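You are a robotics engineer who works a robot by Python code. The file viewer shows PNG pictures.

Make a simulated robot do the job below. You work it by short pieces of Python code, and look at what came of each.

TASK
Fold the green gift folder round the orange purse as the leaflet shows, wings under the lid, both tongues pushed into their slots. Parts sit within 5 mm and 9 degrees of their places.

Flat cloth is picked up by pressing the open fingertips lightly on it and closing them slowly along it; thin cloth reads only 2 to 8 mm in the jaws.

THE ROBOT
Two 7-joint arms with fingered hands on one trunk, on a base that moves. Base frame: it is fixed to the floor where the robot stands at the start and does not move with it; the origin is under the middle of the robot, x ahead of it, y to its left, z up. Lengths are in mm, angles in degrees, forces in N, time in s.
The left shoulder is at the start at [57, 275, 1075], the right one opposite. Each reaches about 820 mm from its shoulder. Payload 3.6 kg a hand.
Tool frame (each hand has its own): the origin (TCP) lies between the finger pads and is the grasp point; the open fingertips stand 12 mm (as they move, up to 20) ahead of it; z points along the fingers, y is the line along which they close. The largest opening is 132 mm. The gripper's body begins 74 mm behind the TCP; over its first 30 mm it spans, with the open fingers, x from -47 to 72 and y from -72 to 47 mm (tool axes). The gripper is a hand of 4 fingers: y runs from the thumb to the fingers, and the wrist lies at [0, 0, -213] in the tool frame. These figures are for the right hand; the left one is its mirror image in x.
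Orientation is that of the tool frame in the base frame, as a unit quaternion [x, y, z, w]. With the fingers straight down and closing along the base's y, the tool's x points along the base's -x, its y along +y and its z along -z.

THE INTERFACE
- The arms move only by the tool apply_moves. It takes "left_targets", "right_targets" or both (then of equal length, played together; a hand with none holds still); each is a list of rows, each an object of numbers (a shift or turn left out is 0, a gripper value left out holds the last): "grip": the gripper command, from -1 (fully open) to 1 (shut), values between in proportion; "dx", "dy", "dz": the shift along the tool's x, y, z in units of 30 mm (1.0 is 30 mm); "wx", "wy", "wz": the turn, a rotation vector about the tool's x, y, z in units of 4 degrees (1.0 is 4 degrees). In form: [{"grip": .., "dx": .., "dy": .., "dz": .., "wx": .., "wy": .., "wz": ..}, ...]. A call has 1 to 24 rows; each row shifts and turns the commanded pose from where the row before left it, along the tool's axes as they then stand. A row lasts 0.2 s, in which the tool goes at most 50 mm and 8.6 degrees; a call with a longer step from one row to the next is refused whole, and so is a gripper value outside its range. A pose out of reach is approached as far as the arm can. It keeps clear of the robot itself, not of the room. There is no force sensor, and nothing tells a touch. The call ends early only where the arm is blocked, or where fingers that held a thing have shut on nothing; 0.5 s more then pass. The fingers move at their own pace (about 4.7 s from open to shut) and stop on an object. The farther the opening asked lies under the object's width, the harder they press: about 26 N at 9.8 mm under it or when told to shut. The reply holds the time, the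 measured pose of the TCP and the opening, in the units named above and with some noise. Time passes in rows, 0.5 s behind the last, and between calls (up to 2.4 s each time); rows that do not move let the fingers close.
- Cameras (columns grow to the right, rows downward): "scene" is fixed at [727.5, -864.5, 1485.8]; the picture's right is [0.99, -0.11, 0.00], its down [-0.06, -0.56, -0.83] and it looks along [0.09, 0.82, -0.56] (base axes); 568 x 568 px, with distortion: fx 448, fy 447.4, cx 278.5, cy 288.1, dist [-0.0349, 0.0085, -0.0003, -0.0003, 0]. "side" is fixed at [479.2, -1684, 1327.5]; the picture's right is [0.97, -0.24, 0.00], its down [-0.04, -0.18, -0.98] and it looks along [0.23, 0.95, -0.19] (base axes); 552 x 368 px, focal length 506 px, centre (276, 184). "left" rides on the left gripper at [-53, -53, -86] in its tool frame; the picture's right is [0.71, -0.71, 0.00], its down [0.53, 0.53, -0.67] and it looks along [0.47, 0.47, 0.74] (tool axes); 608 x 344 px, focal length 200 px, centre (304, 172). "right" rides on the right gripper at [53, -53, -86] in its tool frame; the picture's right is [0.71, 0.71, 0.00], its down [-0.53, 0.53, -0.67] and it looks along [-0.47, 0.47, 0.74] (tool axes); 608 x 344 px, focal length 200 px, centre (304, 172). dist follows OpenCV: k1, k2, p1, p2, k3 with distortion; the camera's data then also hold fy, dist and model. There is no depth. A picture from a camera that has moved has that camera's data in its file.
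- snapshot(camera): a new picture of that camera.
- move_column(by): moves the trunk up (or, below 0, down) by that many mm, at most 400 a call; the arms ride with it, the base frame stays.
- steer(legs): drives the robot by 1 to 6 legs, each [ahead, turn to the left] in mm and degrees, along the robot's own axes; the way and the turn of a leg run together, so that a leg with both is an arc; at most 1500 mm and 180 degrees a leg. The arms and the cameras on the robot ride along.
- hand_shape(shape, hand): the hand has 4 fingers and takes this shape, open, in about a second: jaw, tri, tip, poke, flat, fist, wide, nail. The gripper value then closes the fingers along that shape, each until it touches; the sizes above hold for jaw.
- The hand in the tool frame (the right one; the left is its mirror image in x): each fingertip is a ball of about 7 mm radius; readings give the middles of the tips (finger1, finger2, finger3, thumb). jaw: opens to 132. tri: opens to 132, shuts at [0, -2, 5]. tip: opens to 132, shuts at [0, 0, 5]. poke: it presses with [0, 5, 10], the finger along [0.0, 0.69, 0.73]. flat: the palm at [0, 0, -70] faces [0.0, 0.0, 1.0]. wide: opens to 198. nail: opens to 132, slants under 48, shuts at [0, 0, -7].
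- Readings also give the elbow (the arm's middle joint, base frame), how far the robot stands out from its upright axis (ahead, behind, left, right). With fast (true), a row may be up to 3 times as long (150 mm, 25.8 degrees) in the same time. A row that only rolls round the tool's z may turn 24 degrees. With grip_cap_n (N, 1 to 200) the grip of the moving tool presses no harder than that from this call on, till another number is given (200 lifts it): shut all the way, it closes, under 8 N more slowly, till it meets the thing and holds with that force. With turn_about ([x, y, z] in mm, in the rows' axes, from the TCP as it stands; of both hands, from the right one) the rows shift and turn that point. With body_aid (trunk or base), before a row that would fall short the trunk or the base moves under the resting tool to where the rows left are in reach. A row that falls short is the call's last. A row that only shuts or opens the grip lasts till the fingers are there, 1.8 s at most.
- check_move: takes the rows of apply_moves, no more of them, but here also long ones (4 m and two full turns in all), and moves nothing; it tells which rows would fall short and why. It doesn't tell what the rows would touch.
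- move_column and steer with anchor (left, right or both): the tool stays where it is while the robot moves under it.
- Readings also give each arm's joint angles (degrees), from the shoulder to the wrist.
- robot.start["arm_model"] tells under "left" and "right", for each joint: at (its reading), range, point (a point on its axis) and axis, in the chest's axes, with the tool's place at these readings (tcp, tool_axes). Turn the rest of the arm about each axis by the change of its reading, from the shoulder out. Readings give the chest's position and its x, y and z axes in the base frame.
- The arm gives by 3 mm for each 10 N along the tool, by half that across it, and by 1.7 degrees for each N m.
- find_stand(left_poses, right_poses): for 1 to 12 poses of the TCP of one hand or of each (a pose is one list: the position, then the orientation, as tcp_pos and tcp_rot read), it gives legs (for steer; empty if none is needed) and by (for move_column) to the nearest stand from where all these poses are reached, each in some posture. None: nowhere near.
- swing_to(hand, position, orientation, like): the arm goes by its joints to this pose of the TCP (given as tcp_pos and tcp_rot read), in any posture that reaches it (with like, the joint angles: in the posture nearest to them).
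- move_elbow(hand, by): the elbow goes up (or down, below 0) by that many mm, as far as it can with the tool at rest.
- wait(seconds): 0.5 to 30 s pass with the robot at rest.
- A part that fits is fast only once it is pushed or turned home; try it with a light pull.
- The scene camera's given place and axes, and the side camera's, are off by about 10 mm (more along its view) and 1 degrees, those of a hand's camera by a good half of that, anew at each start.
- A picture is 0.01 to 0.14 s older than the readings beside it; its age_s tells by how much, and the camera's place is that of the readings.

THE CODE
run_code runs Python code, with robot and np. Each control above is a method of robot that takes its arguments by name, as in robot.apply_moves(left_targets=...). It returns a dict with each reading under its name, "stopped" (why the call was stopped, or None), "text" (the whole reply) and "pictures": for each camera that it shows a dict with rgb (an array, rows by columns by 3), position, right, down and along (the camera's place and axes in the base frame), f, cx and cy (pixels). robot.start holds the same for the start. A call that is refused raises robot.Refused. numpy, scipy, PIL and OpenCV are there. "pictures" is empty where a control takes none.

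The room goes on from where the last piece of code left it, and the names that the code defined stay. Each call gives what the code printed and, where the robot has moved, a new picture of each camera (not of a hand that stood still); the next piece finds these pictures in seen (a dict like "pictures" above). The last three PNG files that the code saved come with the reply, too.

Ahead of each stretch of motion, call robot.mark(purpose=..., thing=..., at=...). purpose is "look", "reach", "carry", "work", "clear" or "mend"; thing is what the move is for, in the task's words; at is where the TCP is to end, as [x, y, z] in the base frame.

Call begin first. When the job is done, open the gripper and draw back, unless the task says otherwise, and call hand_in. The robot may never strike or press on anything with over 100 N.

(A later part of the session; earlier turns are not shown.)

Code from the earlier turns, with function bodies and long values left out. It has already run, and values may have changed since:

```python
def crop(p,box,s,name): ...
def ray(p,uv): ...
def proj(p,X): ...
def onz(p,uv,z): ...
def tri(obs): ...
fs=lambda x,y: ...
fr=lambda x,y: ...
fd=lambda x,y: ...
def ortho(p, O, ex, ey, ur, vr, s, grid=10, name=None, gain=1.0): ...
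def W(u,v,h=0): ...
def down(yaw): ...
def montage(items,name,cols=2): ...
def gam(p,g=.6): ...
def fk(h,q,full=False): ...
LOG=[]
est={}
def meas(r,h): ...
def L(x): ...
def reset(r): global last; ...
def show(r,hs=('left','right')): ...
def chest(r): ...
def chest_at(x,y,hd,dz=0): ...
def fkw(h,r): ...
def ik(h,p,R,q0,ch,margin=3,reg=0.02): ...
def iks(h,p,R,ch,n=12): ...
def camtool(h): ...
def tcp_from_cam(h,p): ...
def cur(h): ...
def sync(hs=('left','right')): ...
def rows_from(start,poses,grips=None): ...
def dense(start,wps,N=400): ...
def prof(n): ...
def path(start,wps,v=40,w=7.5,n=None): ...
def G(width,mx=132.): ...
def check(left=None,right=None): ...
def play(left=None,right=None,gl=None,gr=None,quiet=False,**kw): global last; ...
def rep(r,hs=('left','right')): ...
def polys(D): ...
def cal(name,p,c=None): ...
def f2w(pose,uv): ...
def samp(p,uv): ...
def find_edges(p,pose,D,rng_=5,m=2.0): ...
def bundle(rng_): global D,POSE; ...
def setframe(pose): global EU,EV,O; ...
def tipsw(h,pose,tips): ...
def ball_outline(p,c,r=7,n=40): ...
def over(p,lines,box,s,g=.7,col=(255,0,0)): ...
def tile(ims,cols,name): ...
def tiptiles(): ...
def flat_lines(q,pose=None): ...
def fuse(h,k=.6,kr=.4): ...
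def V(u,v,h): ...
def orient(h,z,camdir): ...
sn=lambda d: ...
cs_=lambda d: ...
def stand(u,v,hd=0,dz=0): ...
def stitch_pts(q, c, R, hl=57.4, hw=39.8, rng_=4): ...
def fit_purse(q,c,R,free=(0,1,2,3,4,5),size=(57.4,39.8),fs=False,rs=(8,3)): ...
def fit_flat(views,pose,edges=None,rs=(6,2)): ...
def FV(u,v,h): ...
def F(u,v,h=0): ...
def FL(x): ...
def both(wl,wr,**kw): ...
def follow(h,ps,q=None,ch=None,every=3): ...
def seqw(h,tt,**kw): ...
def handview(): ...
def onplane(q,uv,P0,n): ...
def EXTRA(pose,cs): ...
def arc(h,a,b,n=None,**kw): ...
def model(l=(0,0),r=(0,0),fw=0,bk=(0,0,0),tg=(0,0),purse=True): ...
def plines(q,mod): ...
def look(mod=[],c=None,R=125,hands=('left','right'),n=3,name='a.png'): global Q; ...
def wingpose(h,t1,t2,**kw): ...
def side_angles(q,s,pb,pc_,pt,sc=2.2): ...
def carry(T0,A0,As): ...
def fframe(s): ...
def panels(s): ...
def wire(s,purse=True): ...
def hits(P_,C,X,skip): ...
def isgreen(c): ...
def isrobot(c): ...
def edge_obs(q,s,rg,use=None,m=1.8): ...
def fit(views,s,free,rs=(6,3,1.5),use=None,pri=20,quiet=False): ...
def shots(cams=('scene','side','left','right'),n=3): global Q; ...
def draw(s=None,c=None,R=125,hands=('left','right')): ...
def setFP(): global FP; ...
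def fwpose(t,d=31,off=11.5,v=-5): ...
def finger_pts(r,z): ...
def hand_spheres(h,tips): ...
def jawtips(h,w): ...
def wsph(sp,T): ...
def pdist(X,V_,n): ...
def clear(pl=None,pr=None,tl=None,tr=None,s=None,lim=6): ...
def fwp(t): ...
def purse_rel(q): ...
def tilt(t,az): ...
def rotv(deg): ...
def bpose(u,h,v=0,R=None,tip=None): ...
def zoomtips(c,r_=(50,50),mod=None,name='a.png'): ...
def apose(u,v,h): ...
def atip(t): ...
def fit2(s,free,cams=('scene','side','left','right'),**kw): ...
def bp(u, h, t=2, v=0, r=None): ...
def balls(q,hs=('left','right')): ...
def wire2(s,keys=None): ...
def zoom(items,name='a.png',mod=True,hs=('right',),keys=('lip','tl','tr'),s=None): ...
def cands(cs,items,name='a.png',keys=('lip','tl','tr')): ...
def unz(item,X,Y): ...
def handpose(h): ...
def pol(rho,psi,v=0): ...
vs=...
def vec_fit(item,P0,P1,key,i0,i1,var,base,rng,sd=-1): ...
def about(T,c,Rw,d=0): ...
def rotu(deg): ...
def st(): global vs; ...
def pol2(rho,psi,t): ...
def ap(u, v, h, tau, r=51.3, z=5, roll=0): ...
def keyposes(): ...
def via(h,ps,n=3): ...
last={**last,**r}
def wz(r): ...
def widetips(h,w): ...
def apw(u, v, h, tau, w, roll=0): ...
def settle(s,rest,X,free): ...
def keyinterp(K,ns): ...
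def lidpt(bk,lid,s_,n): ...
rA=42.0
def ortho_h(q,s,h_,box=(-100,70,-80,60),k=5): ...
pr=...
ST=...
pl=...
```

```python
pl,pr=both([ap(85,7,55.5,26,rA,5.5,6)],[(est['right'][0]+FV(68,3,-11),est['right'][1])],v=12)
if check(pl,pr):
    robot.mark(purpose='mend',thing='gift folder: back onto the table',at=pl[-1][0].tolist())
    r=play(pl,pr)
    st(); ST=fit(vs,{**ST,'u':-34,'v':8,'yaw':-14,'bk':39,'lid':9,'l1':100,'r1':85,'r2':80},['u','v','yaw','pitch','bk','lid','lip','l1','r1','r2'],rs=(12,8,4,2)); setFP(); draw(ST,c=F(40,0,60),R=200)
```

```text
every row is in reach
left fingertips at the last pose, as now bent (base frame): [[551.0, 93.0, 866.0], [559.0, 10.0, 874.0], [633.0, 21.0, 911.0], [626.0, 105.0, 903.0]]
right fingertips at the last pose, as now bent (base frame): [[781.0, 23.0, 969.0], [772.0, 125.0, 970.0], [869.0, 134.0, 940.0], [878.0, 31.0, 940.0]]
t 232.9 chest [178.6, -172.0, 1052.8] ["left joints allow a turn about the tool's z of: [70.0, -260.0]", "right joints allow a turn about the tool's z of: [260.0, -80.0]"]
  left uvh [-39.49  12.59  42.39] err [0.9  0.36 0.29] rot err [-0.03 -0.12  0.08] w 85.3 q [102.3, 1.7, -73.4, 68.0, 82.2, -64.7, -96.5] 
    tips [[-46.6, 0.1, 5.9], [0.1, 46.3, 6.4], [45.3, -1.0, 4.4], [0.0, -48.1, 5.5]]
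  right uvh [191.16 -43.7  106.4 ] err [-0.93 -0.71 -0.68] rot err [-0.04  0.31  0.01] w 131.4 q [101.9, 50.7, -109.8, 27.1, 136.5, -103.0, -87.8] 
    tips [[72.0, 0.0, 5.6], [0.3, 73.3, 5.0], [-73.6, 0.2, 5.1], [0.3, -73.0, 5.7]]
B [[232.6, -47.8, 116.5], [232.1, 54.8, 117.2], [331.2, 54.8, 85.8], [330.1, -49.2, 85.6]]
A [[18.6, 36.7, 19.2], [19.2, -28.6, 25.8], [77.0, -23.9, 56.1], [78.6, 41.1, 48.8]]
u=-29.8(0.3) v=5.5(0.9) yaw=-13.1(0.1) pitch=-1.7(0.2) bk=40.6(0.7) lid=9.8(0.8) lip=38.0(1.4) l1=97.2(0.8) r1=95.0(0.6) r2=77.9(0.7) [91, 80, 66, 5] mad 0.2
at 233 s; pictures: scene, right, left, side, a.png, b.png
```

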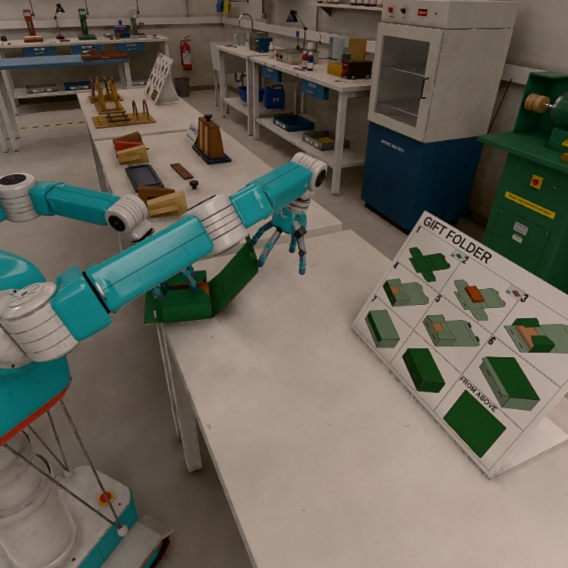

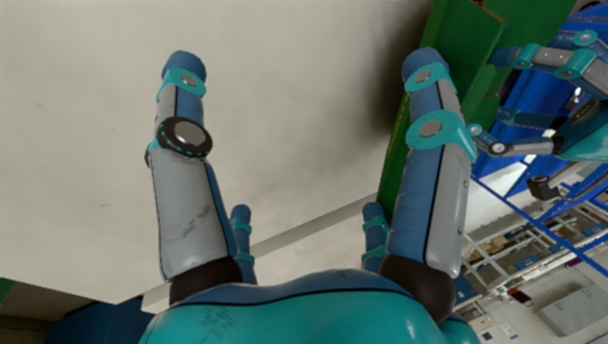

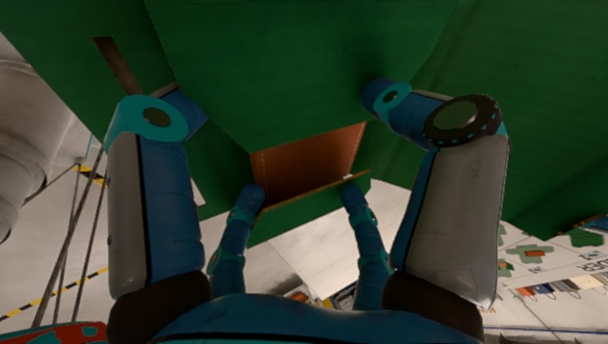

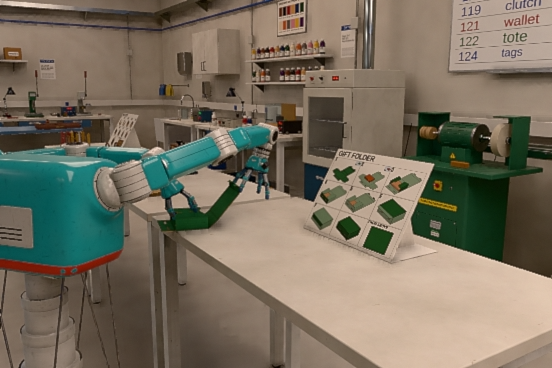

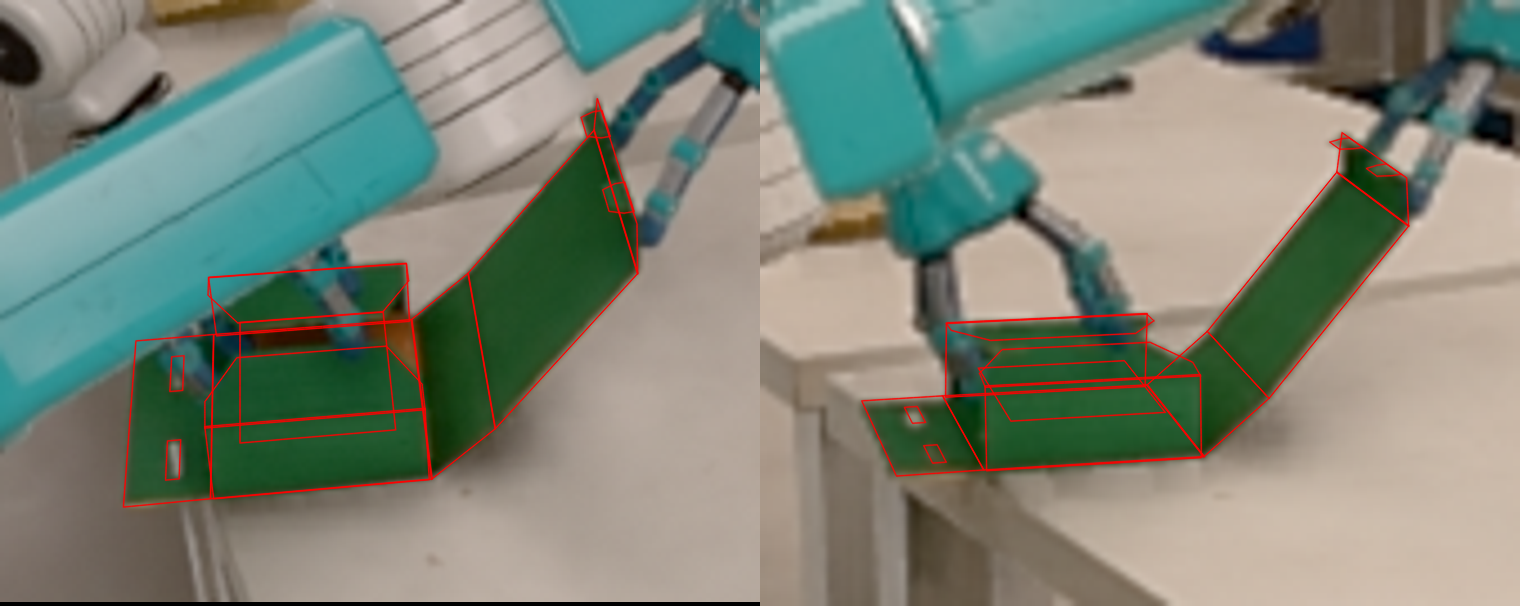

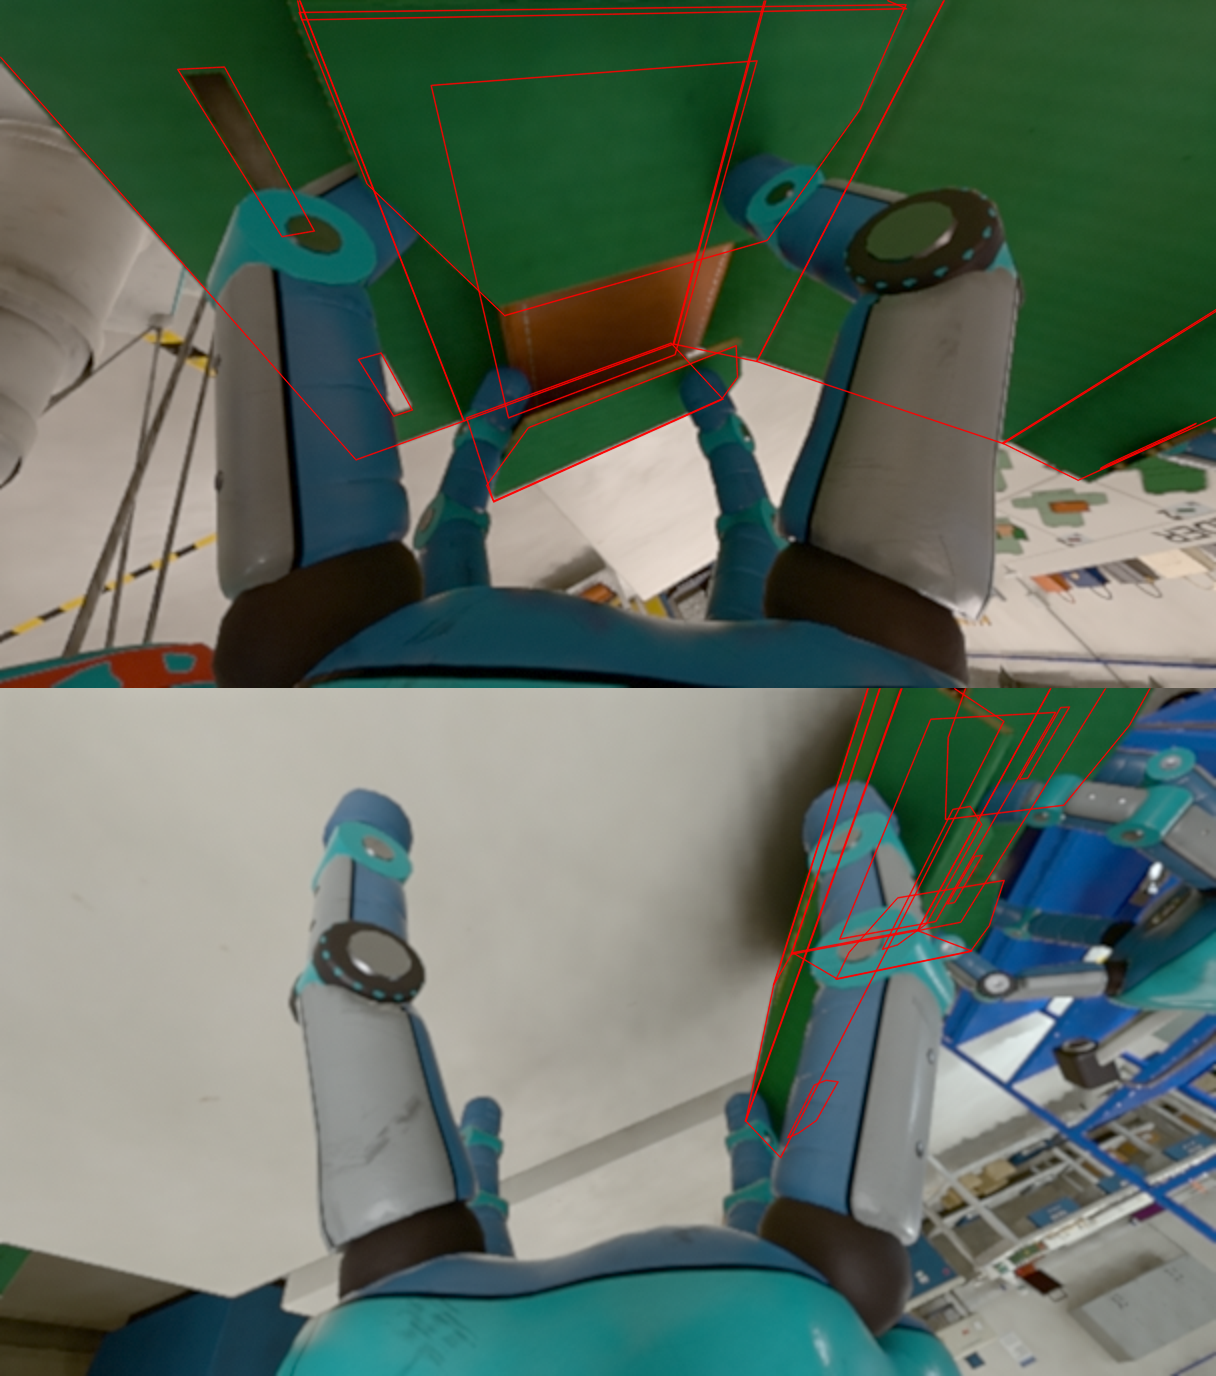

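```python
r=robot.snapshot(camera='left'); print(r['text']); print(last['text'])
for l in LOG[-8:]: print(l['t'],l.get('left_gripper_width'),l.get('left_fingertips'))
crop(gam(r['pictures']['left'],.6),(0,0,608,344),2,'a.png')
```

```text
taken
t: 232.9
left_tcp_pos: [590.3, 58.3, 894.4]
left_tcp_rot: [0.92, -0.318, 0.225, -0.049]
left_gripper_width: 85.3
left_shape: wide
left_fingertips: [[-46.6, 0.1, 5.9], [0.1, 46.3, 6.4], [45.3, -1.0, 4.4], [0.0, -48.1, 5.5]]
left_joint angles: [102.3, 1.7, -73.4, 68.0, 82.2, -64.7, -96.5]
left_elbow: [232.1, 181.1, 1087.0]
right_tcp_pos: [825.8, 80.0, 958.1]
right_tcp_rot: [-0.419, 0.895, 0.051, -0.144]
right_gripper_width: 131.4
right_shape: jaw
right_fingertips: [[72.0, 0.0, 5.6], [0.3, 73.3, 5.0], [-73.6, 0.2, 5.1], [0.3, -73.0, 5.7]]
right_joint angles: [101.9, 50.7, -109.8, 27.1, 136.5, -103.0, -87.8]
right_elbow: [689.2, -119.6, 1145.1]
left joints allow a turn about the tool's z of: [70.0, -260.0]
right joints allow a turn about the tool's z of: [260.0, -80.0]
trunk travel left (down, up): [-330.0, 345.0]
robot x, y, heading: [171.7, -185.4, 57.2]
stands out: [664.0, 250.0, 356.0, 508.0]
chest position: [178.6, -172.0, 1052.8]
chest axes: [[0.5396, 0.8385, -0.0754], [-0.8409, 0.5411, 0.0], [0.0408, 0.0635, 0.9971]]
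213.6 195.6 [[-104.4, -0.3, -16.9], [-0.1, 102.2, -15.8], [102.3, -0.7, -16.3], [-0.1, -104.0, -17.8]]
216.9 196.3 [[-104.0, -0.5, -18.0], [-0.1, 102.2, -15.8], [104.1, 0.2, -18.4], [0.5, -105.2, -18.9]]
219.0 168.7 [[-86.2, 0.3, -2.0], [0.3, 87.7, -4.1], [88.3, -0.6, -4.4], [1.2, -91.6, -7.6]]
222.8 100.5 [[-56.9, -0.4, 5.3], [0.2, 57.1, 6.3], [57.7, 0.6, 6.0], [-0.2, -59.2, 5.2]]
225.8 106.3 [[-58.4, -0.2, 6.2], [-0.6, 58.6, 5.9], [60.5, 0.3, 4.7], [0.4, -60.1, 5.0]]
228.5 106.3 [[-58.4, -0.2, 6.2], [-0.6, 58.6, 5.9], [60.5, 0.3, 4.7], [0.4, -60.1, 5.0]]
230.2 106.4 [[-58.4, -0.2, 6.2], [-0.6, 58.6, 5.9], [60.5, 0.3, 4.7], [0.4, -60.1, 5.0]]
232.9 85.3 [[-46.6, 0.1, 5.9], [0.1, 46.3, 6.4], [45.3, -1.0, 4.4], [0.0, -48.1, 5.5]]
at 233 s; pictures: a.png
```

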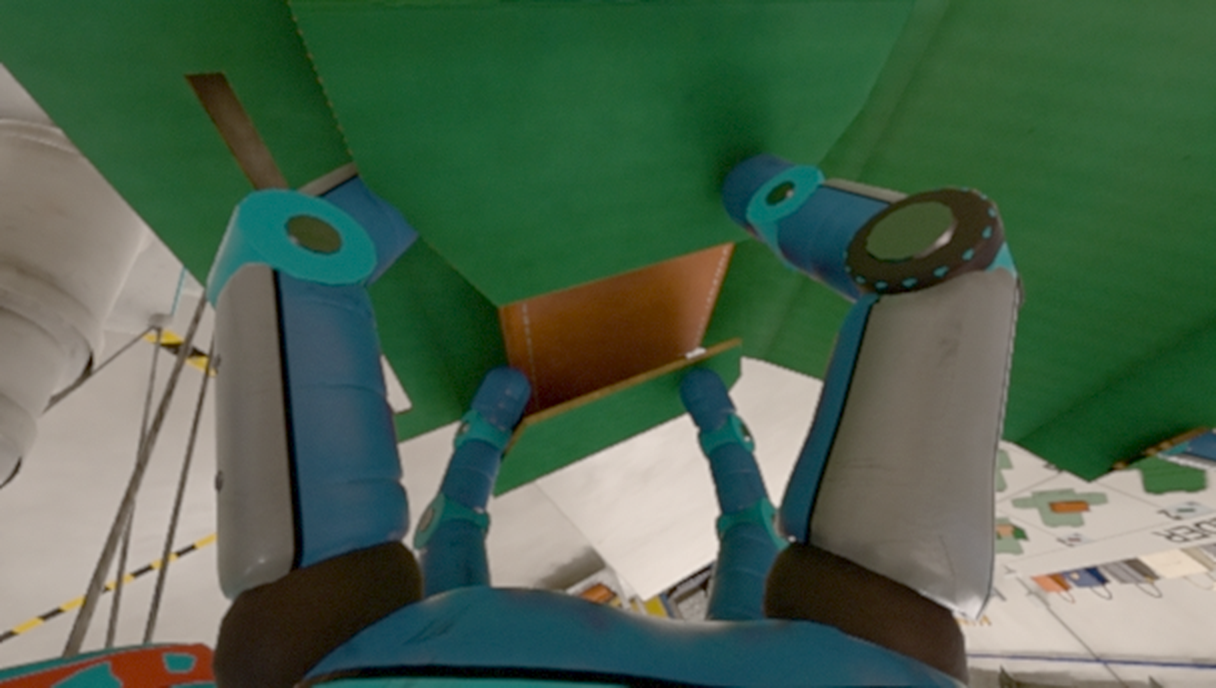

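```python
ST['pitch']=0
b=FL(tipsw('right',est['right'],jawtips('right',131)))[:2].mean(0); a=40.6+9.8-1.7; h2=np.array([56+44.5*cs_(39),44.5*sn(39)]); d=b[[0,2]]-h2; sn_=(d@[cs_(a),sn(a)],d@[sn(a),-cs_(a)]); print(b,sn_)
pl=path(est['left'],[ap(20,3,56,28,rA,5.5,3),ap(16,0,54,31,rA,5.5),ap(15,0,49.3,32.5,rA,5.5)],n=8)
pr=path(est['right'],[bp(*lidpt(32,5,sn_[0]+1,sn_[1]),-10),bp(*lidpt(22,0,sn_[0]+3,sn_[1]),-3)],n=8)
if check(pl,pr):
    robot.mark(purpose='mend',thing='gift folder: base and wings',at=pl[-1][0].tolist())
    r=play(pl,pr,gl=G(113,198))
    st(); ST=fit(vs,{**ST,'bk':23,'lid':1,'l1':95,'r1':90,'r2':82},['u','v','yaw','bk','lid','lip','l1','r1','r2'],rs=(10,6,4,2)); setFP(); draw(ST,c=F(60,0,50),R=200)
```

```text
[176.63   3.25 117.49] (np.float64(124.0125532231067), np.float64(5.584593617836))
every row is in reach
left fingertips at the last pose, as now bent (base frame): [[551.0, 83.0, 860.0], [558.0, 17.0, 860.0], [612.0, 22.0, 896.0], [607.0, 89.0, 897.0]]
right fingertips at the last pose, as now bent (base frame): [[822.0, 24.0, 912.0], [812.0, 126.0, 912.0], [914.0, 135.0, 907.0], [924.0, 32.0, 907.0]]
t 235.1 chest [177.5, -172.2, 1051.7] ["left joints allow a turn about the tool's z of: [90.0, -190.0]", "right joints allow a turn about the tool's z of: [260.0, -90.0]"]
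  left uvh [-52.04  10.36  37.33] err [ 0.5  -0.42  5.96] rot err [-0.05  0.12 -0.04] w 113.0 q [104.0, 4.8, -78.6, 79.6, 71.8, -61.1, -84.3] 
    tips [[-62.8, -0.2, 4.5], [-0.3, 63.0, 5.2], [63.0, -0.2, 5.0], [-0.1, -63.6, 5.5]]
  right uvh [231.05 -56.84  61.85] err [-0.77 -1.33  0.47] rot err [ 0.24  0.1  -0.11] w 131.4 q [103.6, 55.5, -117.2, 41.9, 130.9, -83.5, -84.3] 
    tips [[72.8, 0.3, 4.7], [0.3, 73.3, 5.0], [-73.6, 0.2, 5.1], [0.3, -73.0, 5.7]]
B [[216.2, -52.6, 59.8], [216.0, 50.3, 59.9], [319.8, 50.6, 54.1], [319.1, -53.4, 53.2]]
A [[-57.7, 44.2, 9.8], [-57.8, -44.6, 9.0], [17.6, -44.7, 57.1], [18.1, 44.7, 56.7]]
u=-33.0(0.4) v=6.6(0.3) yaw=-13.1(0.1) bk=20.0(0.4) lid=3.5(0.6) lip=33.4(1.8) l1=91.4(0.6) r1=83.4(0.5) r2=84.1(0.6) [98, 72, 85, 32] mad 0.26
at 235 s; pictures: scene, right, left, side, a.png, b.png
```

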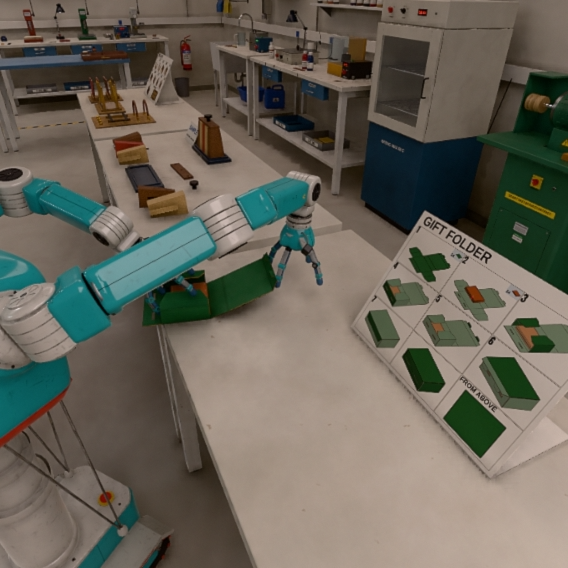

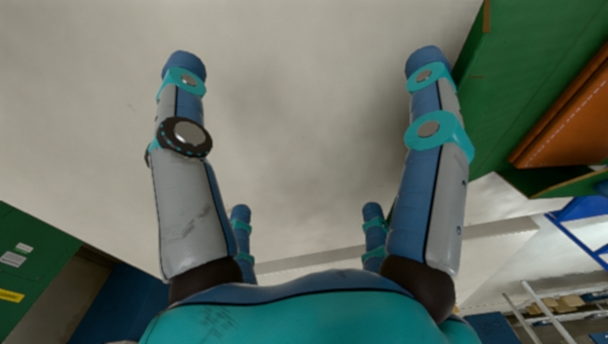

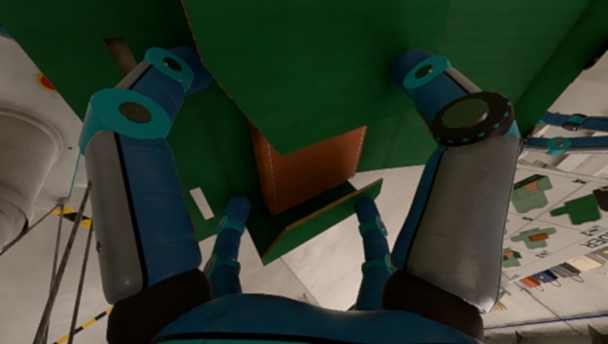

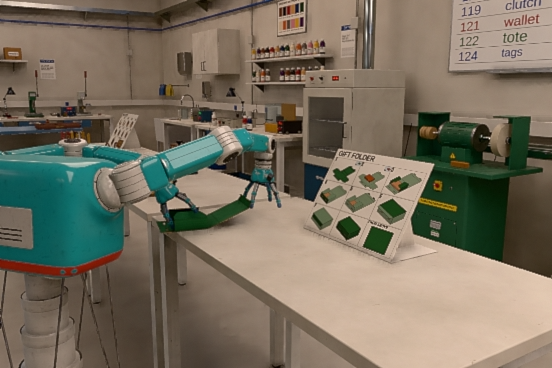

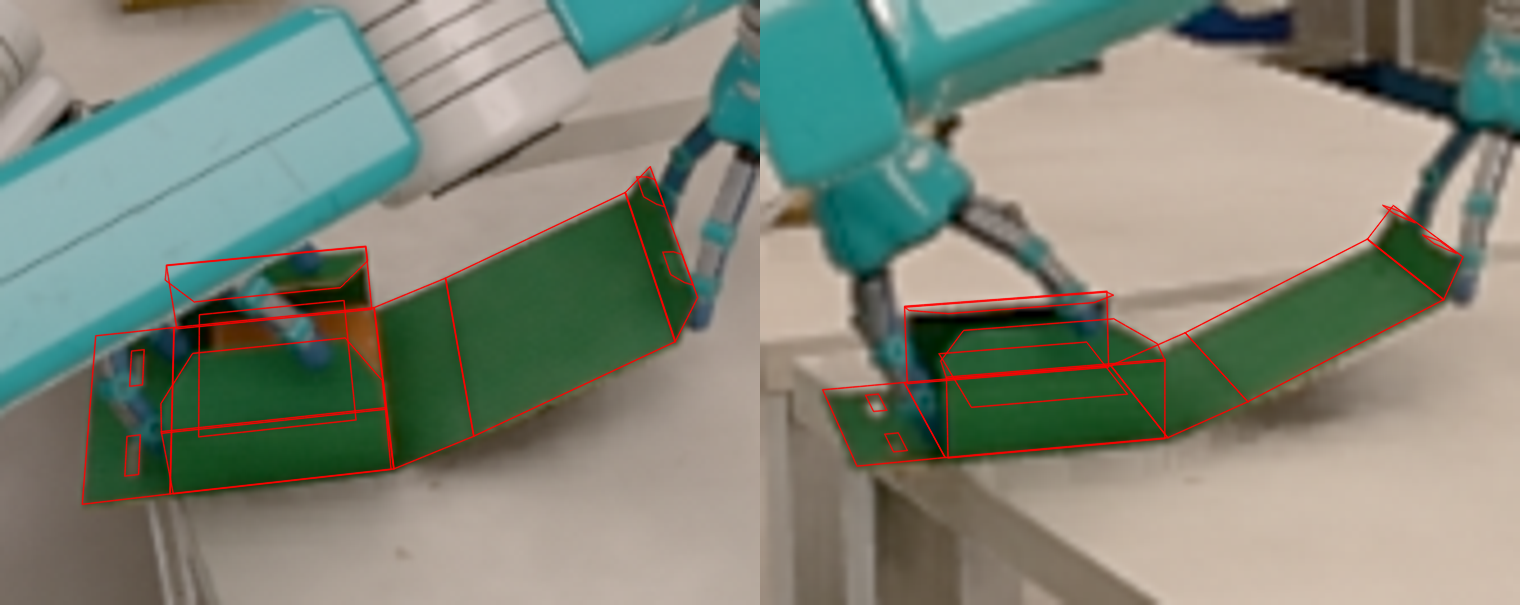

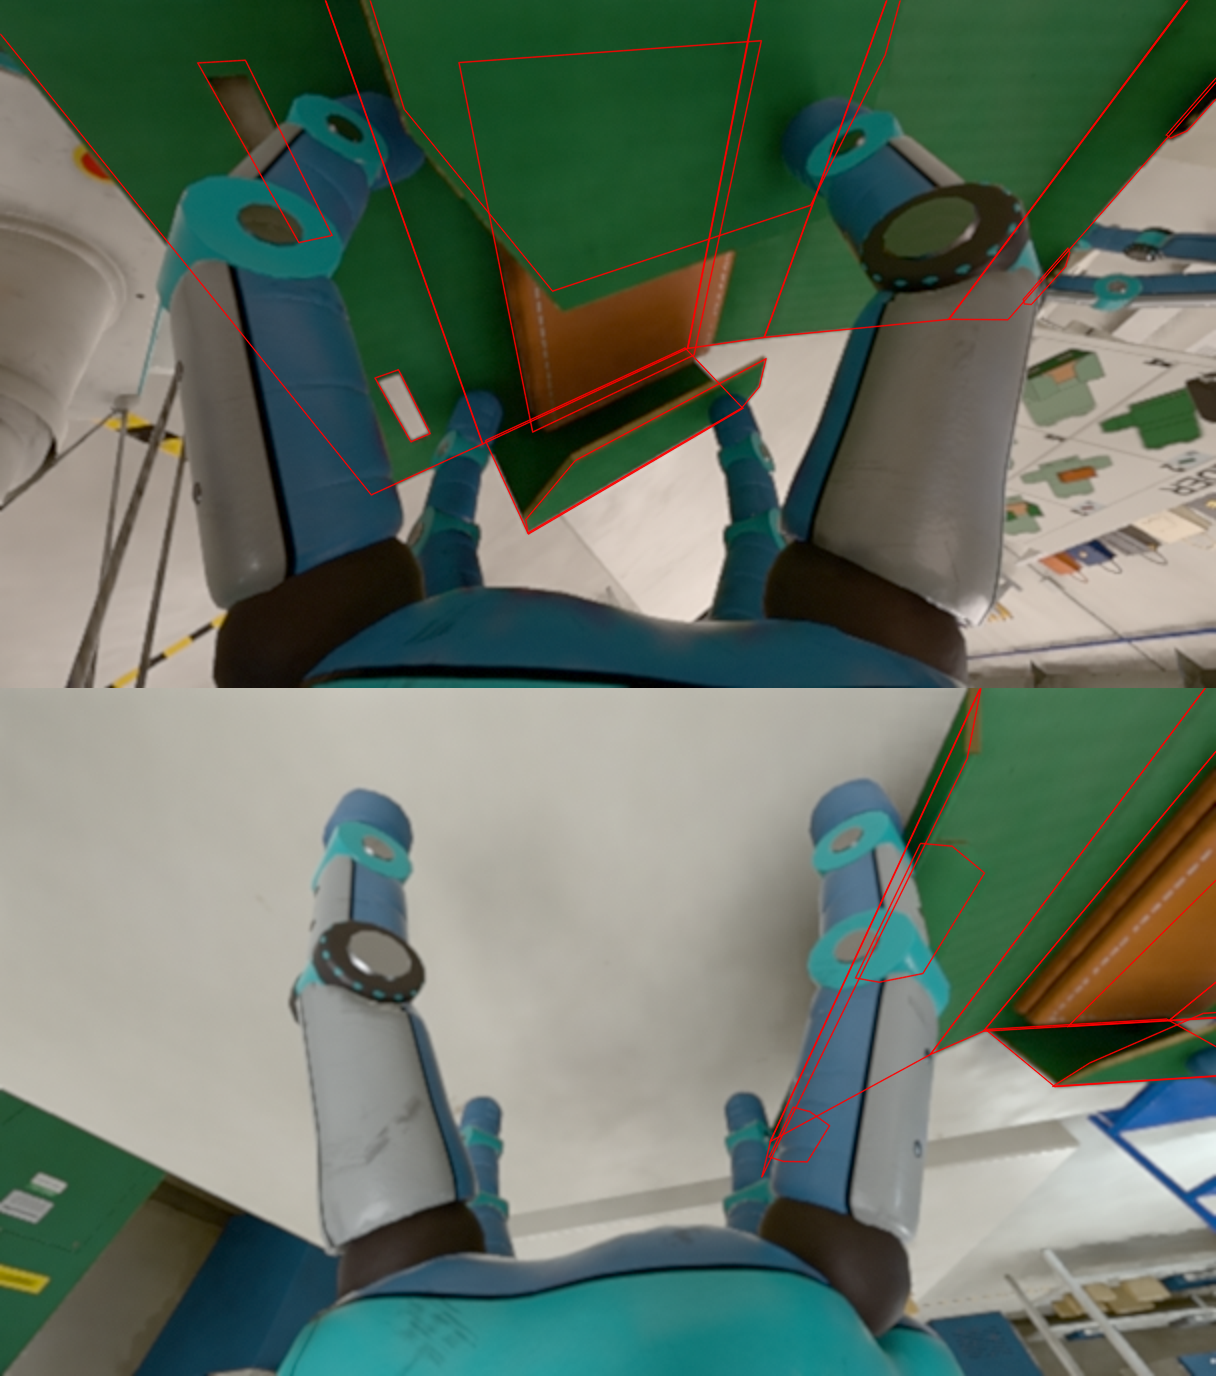

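```python
bx=(-90,70,-80,80)
tile([ortho_h(Q['left'],ST,17.5,bx),ortho_h(Q['left'],ST,1,bx),ortho_h(Q['right'],ST,17.5,bx),ortho_h(Q['right'],ST,1,bx)],2,'a.png')
print(FL(Q['left']['position']),FL(Q['right']['position']))
for t_ in(10,14,18):
  for u_ in(66,49):
    T=bp(u_,12,t_,-52); print(t_,u_); clear([cur('left')],[T],s={**ST,'bk':17,'lid':0},lim=8)
```

```text
[-63.49  67.99 108.  ] [277.65 -79.55 154.08]
10 66
0 l[41]-base:1 l[83]-l2:2 l[62]-r2:-1 l[41]-fw:1 l[41]-table:3 r[41]-base:7 r[41]-bk:0 r[60]-lid:-8 r[41]-table:5
10 49
0 l[41]-base:1 l[83]-l2:2 l[62]-r2:-1 l[41]-fw:1 l[41]-table:3 r[41]-base:3 r[41]-bk:6 r[62]-lid:-8 r[41]-table:5
14 66
0 l[41]-base:1 l[83]-l2:2 l[62]-r2:-1 l[41]-fw:1 l[41]-table:3 r[41]-base:7 r[41]-bk:0 r[62]-lid:-5 r[41]-table:5
14 49
0 l[41]-base:1 l[83]-l2:2 l[62]-r2:-1 l[41]-fw:1 l[41]-table:3 r[41]-base:3 r[41]-bk:5 r[62]-lid:-1 r[41]-table:5
18 66
0 l[41]-base:1 l[83]-l2:2 l[62]-r2:-1 l[41]-fw:1 l[41]-table:3 r[41]-base:7 r[41]-bk:0 r[62]-lid:2 r[41]-table:5
18 49
0 l[41]-base:1 l[83]-l2:2 l[62]-r2:-1 l[41]-fw:1 l[41]-table:3 r[41]-base:3 r[41]-bk:5 r[62]-lid:7 r[41]-table:5
at 235 s; pictures: a.png
```

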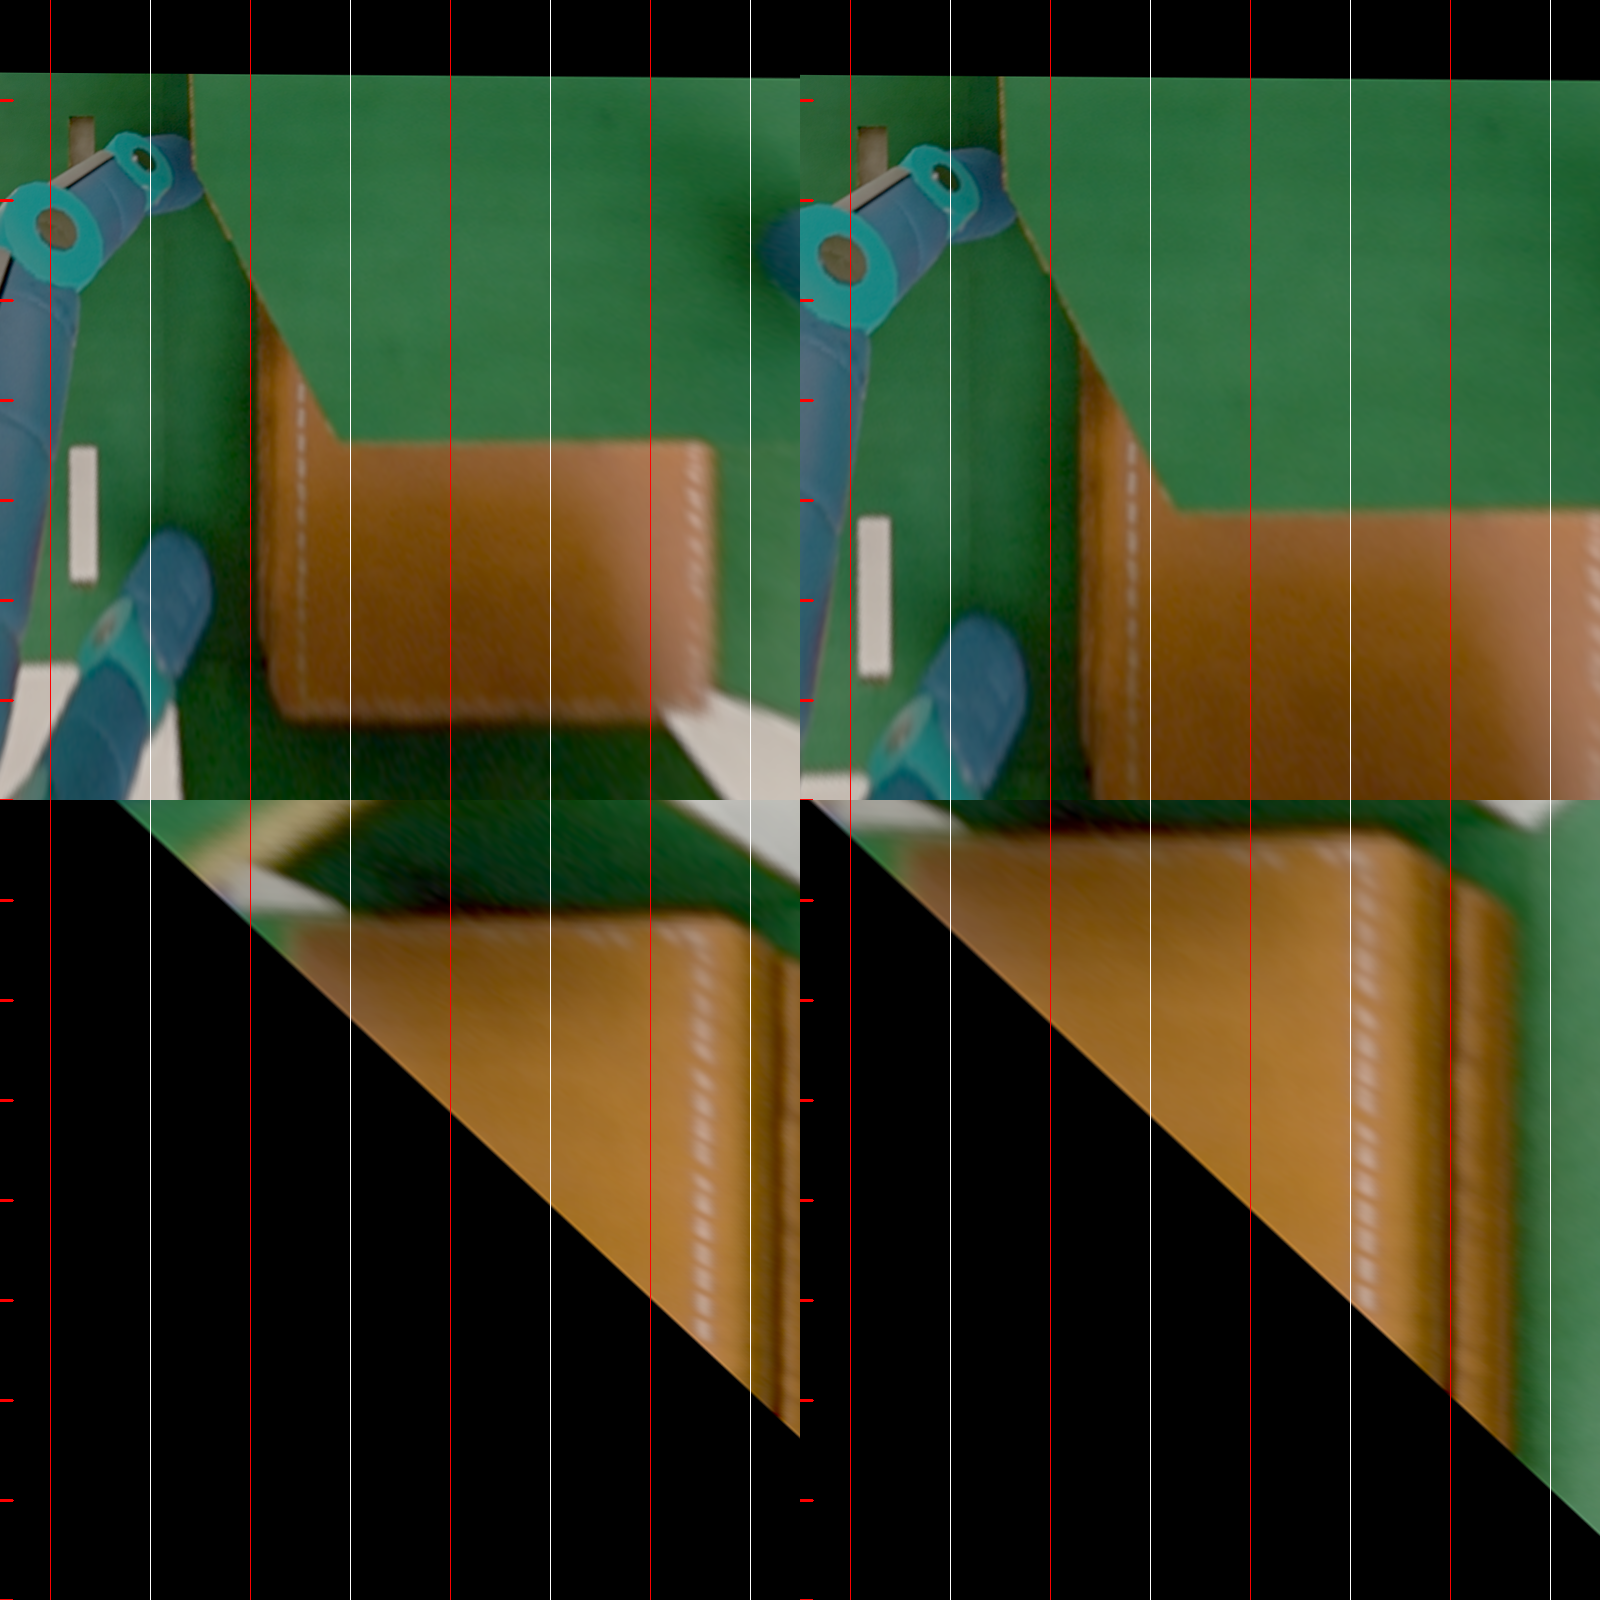

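```python
wr=[bp(226,56,0),bp(228,95,6,-5),bp(190,118,14,-20),bp(85,75,19,-64),bp(66,35,19,-70.5),bp(64,13,19,-70.8)]
pr=path(est['right'],wr,v=32)
clear([cur('left')]*len(pr),pr,s={**ST,'bk':18,'lid':0},lim=-1.5)
if check(None,pr):
    robot.mark(purpose='mend',thing='orange purse',at=pr[-1][0].tolist())
    r=play(None,pr)
    st(); ST=fit(vs,{**ST,'bk':17,'lid':0},['u','v','yaw','bk','lid','lip','l1','r1','r2'],rs=(8,4,2)); setFP(); draw(ST,c=F(60,0,50),R=200)
    tile([ortho_h(Q['left'],ST,17.5,bx),ortho_h(Q['left'],ST,1,bx),ortho_h(Q['right'],ST,17.5,bx),ortho_h(Q['right'],ST,1,bx)],2,'c.png')
```

```text
0 r[16]-lip:-4 r[37]-tl:-4 r[16]-tr:-4
1 r[39]-lip:-3 r[40]-tl:-3 r[19]-tr:-3
every row is in reach
right fingertips at the last pose, as now bent (base frame): [[672.0, -62.0, 866.0], [662.0, 41.0, 866.0], [759.0, 50.0, 900.0], [769.0, -53.0, 899.0]]
t 238.0 chest [176.4, -172.5, 1053.2] ["right joints allow a turn about the tool's z of: [190.0, -150.0]"]
  right uvh [ 57.58 -88.26  34.98] err [-1.3  -0.73  0.55] rot err [ 0.05  0.15 -0.04] w 131.4 q [121.5, 76.5, -123.7, 120.1, 88.0, -67.3, -21.2] 
    tips [[72.8, 0.3, 4.7], [-0.1, 71.1, 4.4], [-73.6, 0.2, 5.1], [0.3, -73.0, 5.7]]
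B [[62.3, -123.0, 13.8], [63.7, -21.4, 14.6], [160.6, -19.7, 46.9], [160.2, -123.7, 46.2]]
A [[-53.9, 43.8, 7.8], [-54.0, -44.9, 6.5], [21.5, -44.9, 55.5], [21.1, 43.9, 55.0]]
u=-33.2(0.2) v=4.9(0.3) yaw=-12.9(0.1) bk=17.1(0.4) lid=1.0(0.6) lip=33.5(1.4) l1=87.5(1.8) r1=85.4(0.9) r2=79.1(0.4) [87, 68, 35, 72] mad 0.2
at 238 s; pictures: scene, right, side, a.png, b.png, c.png
```

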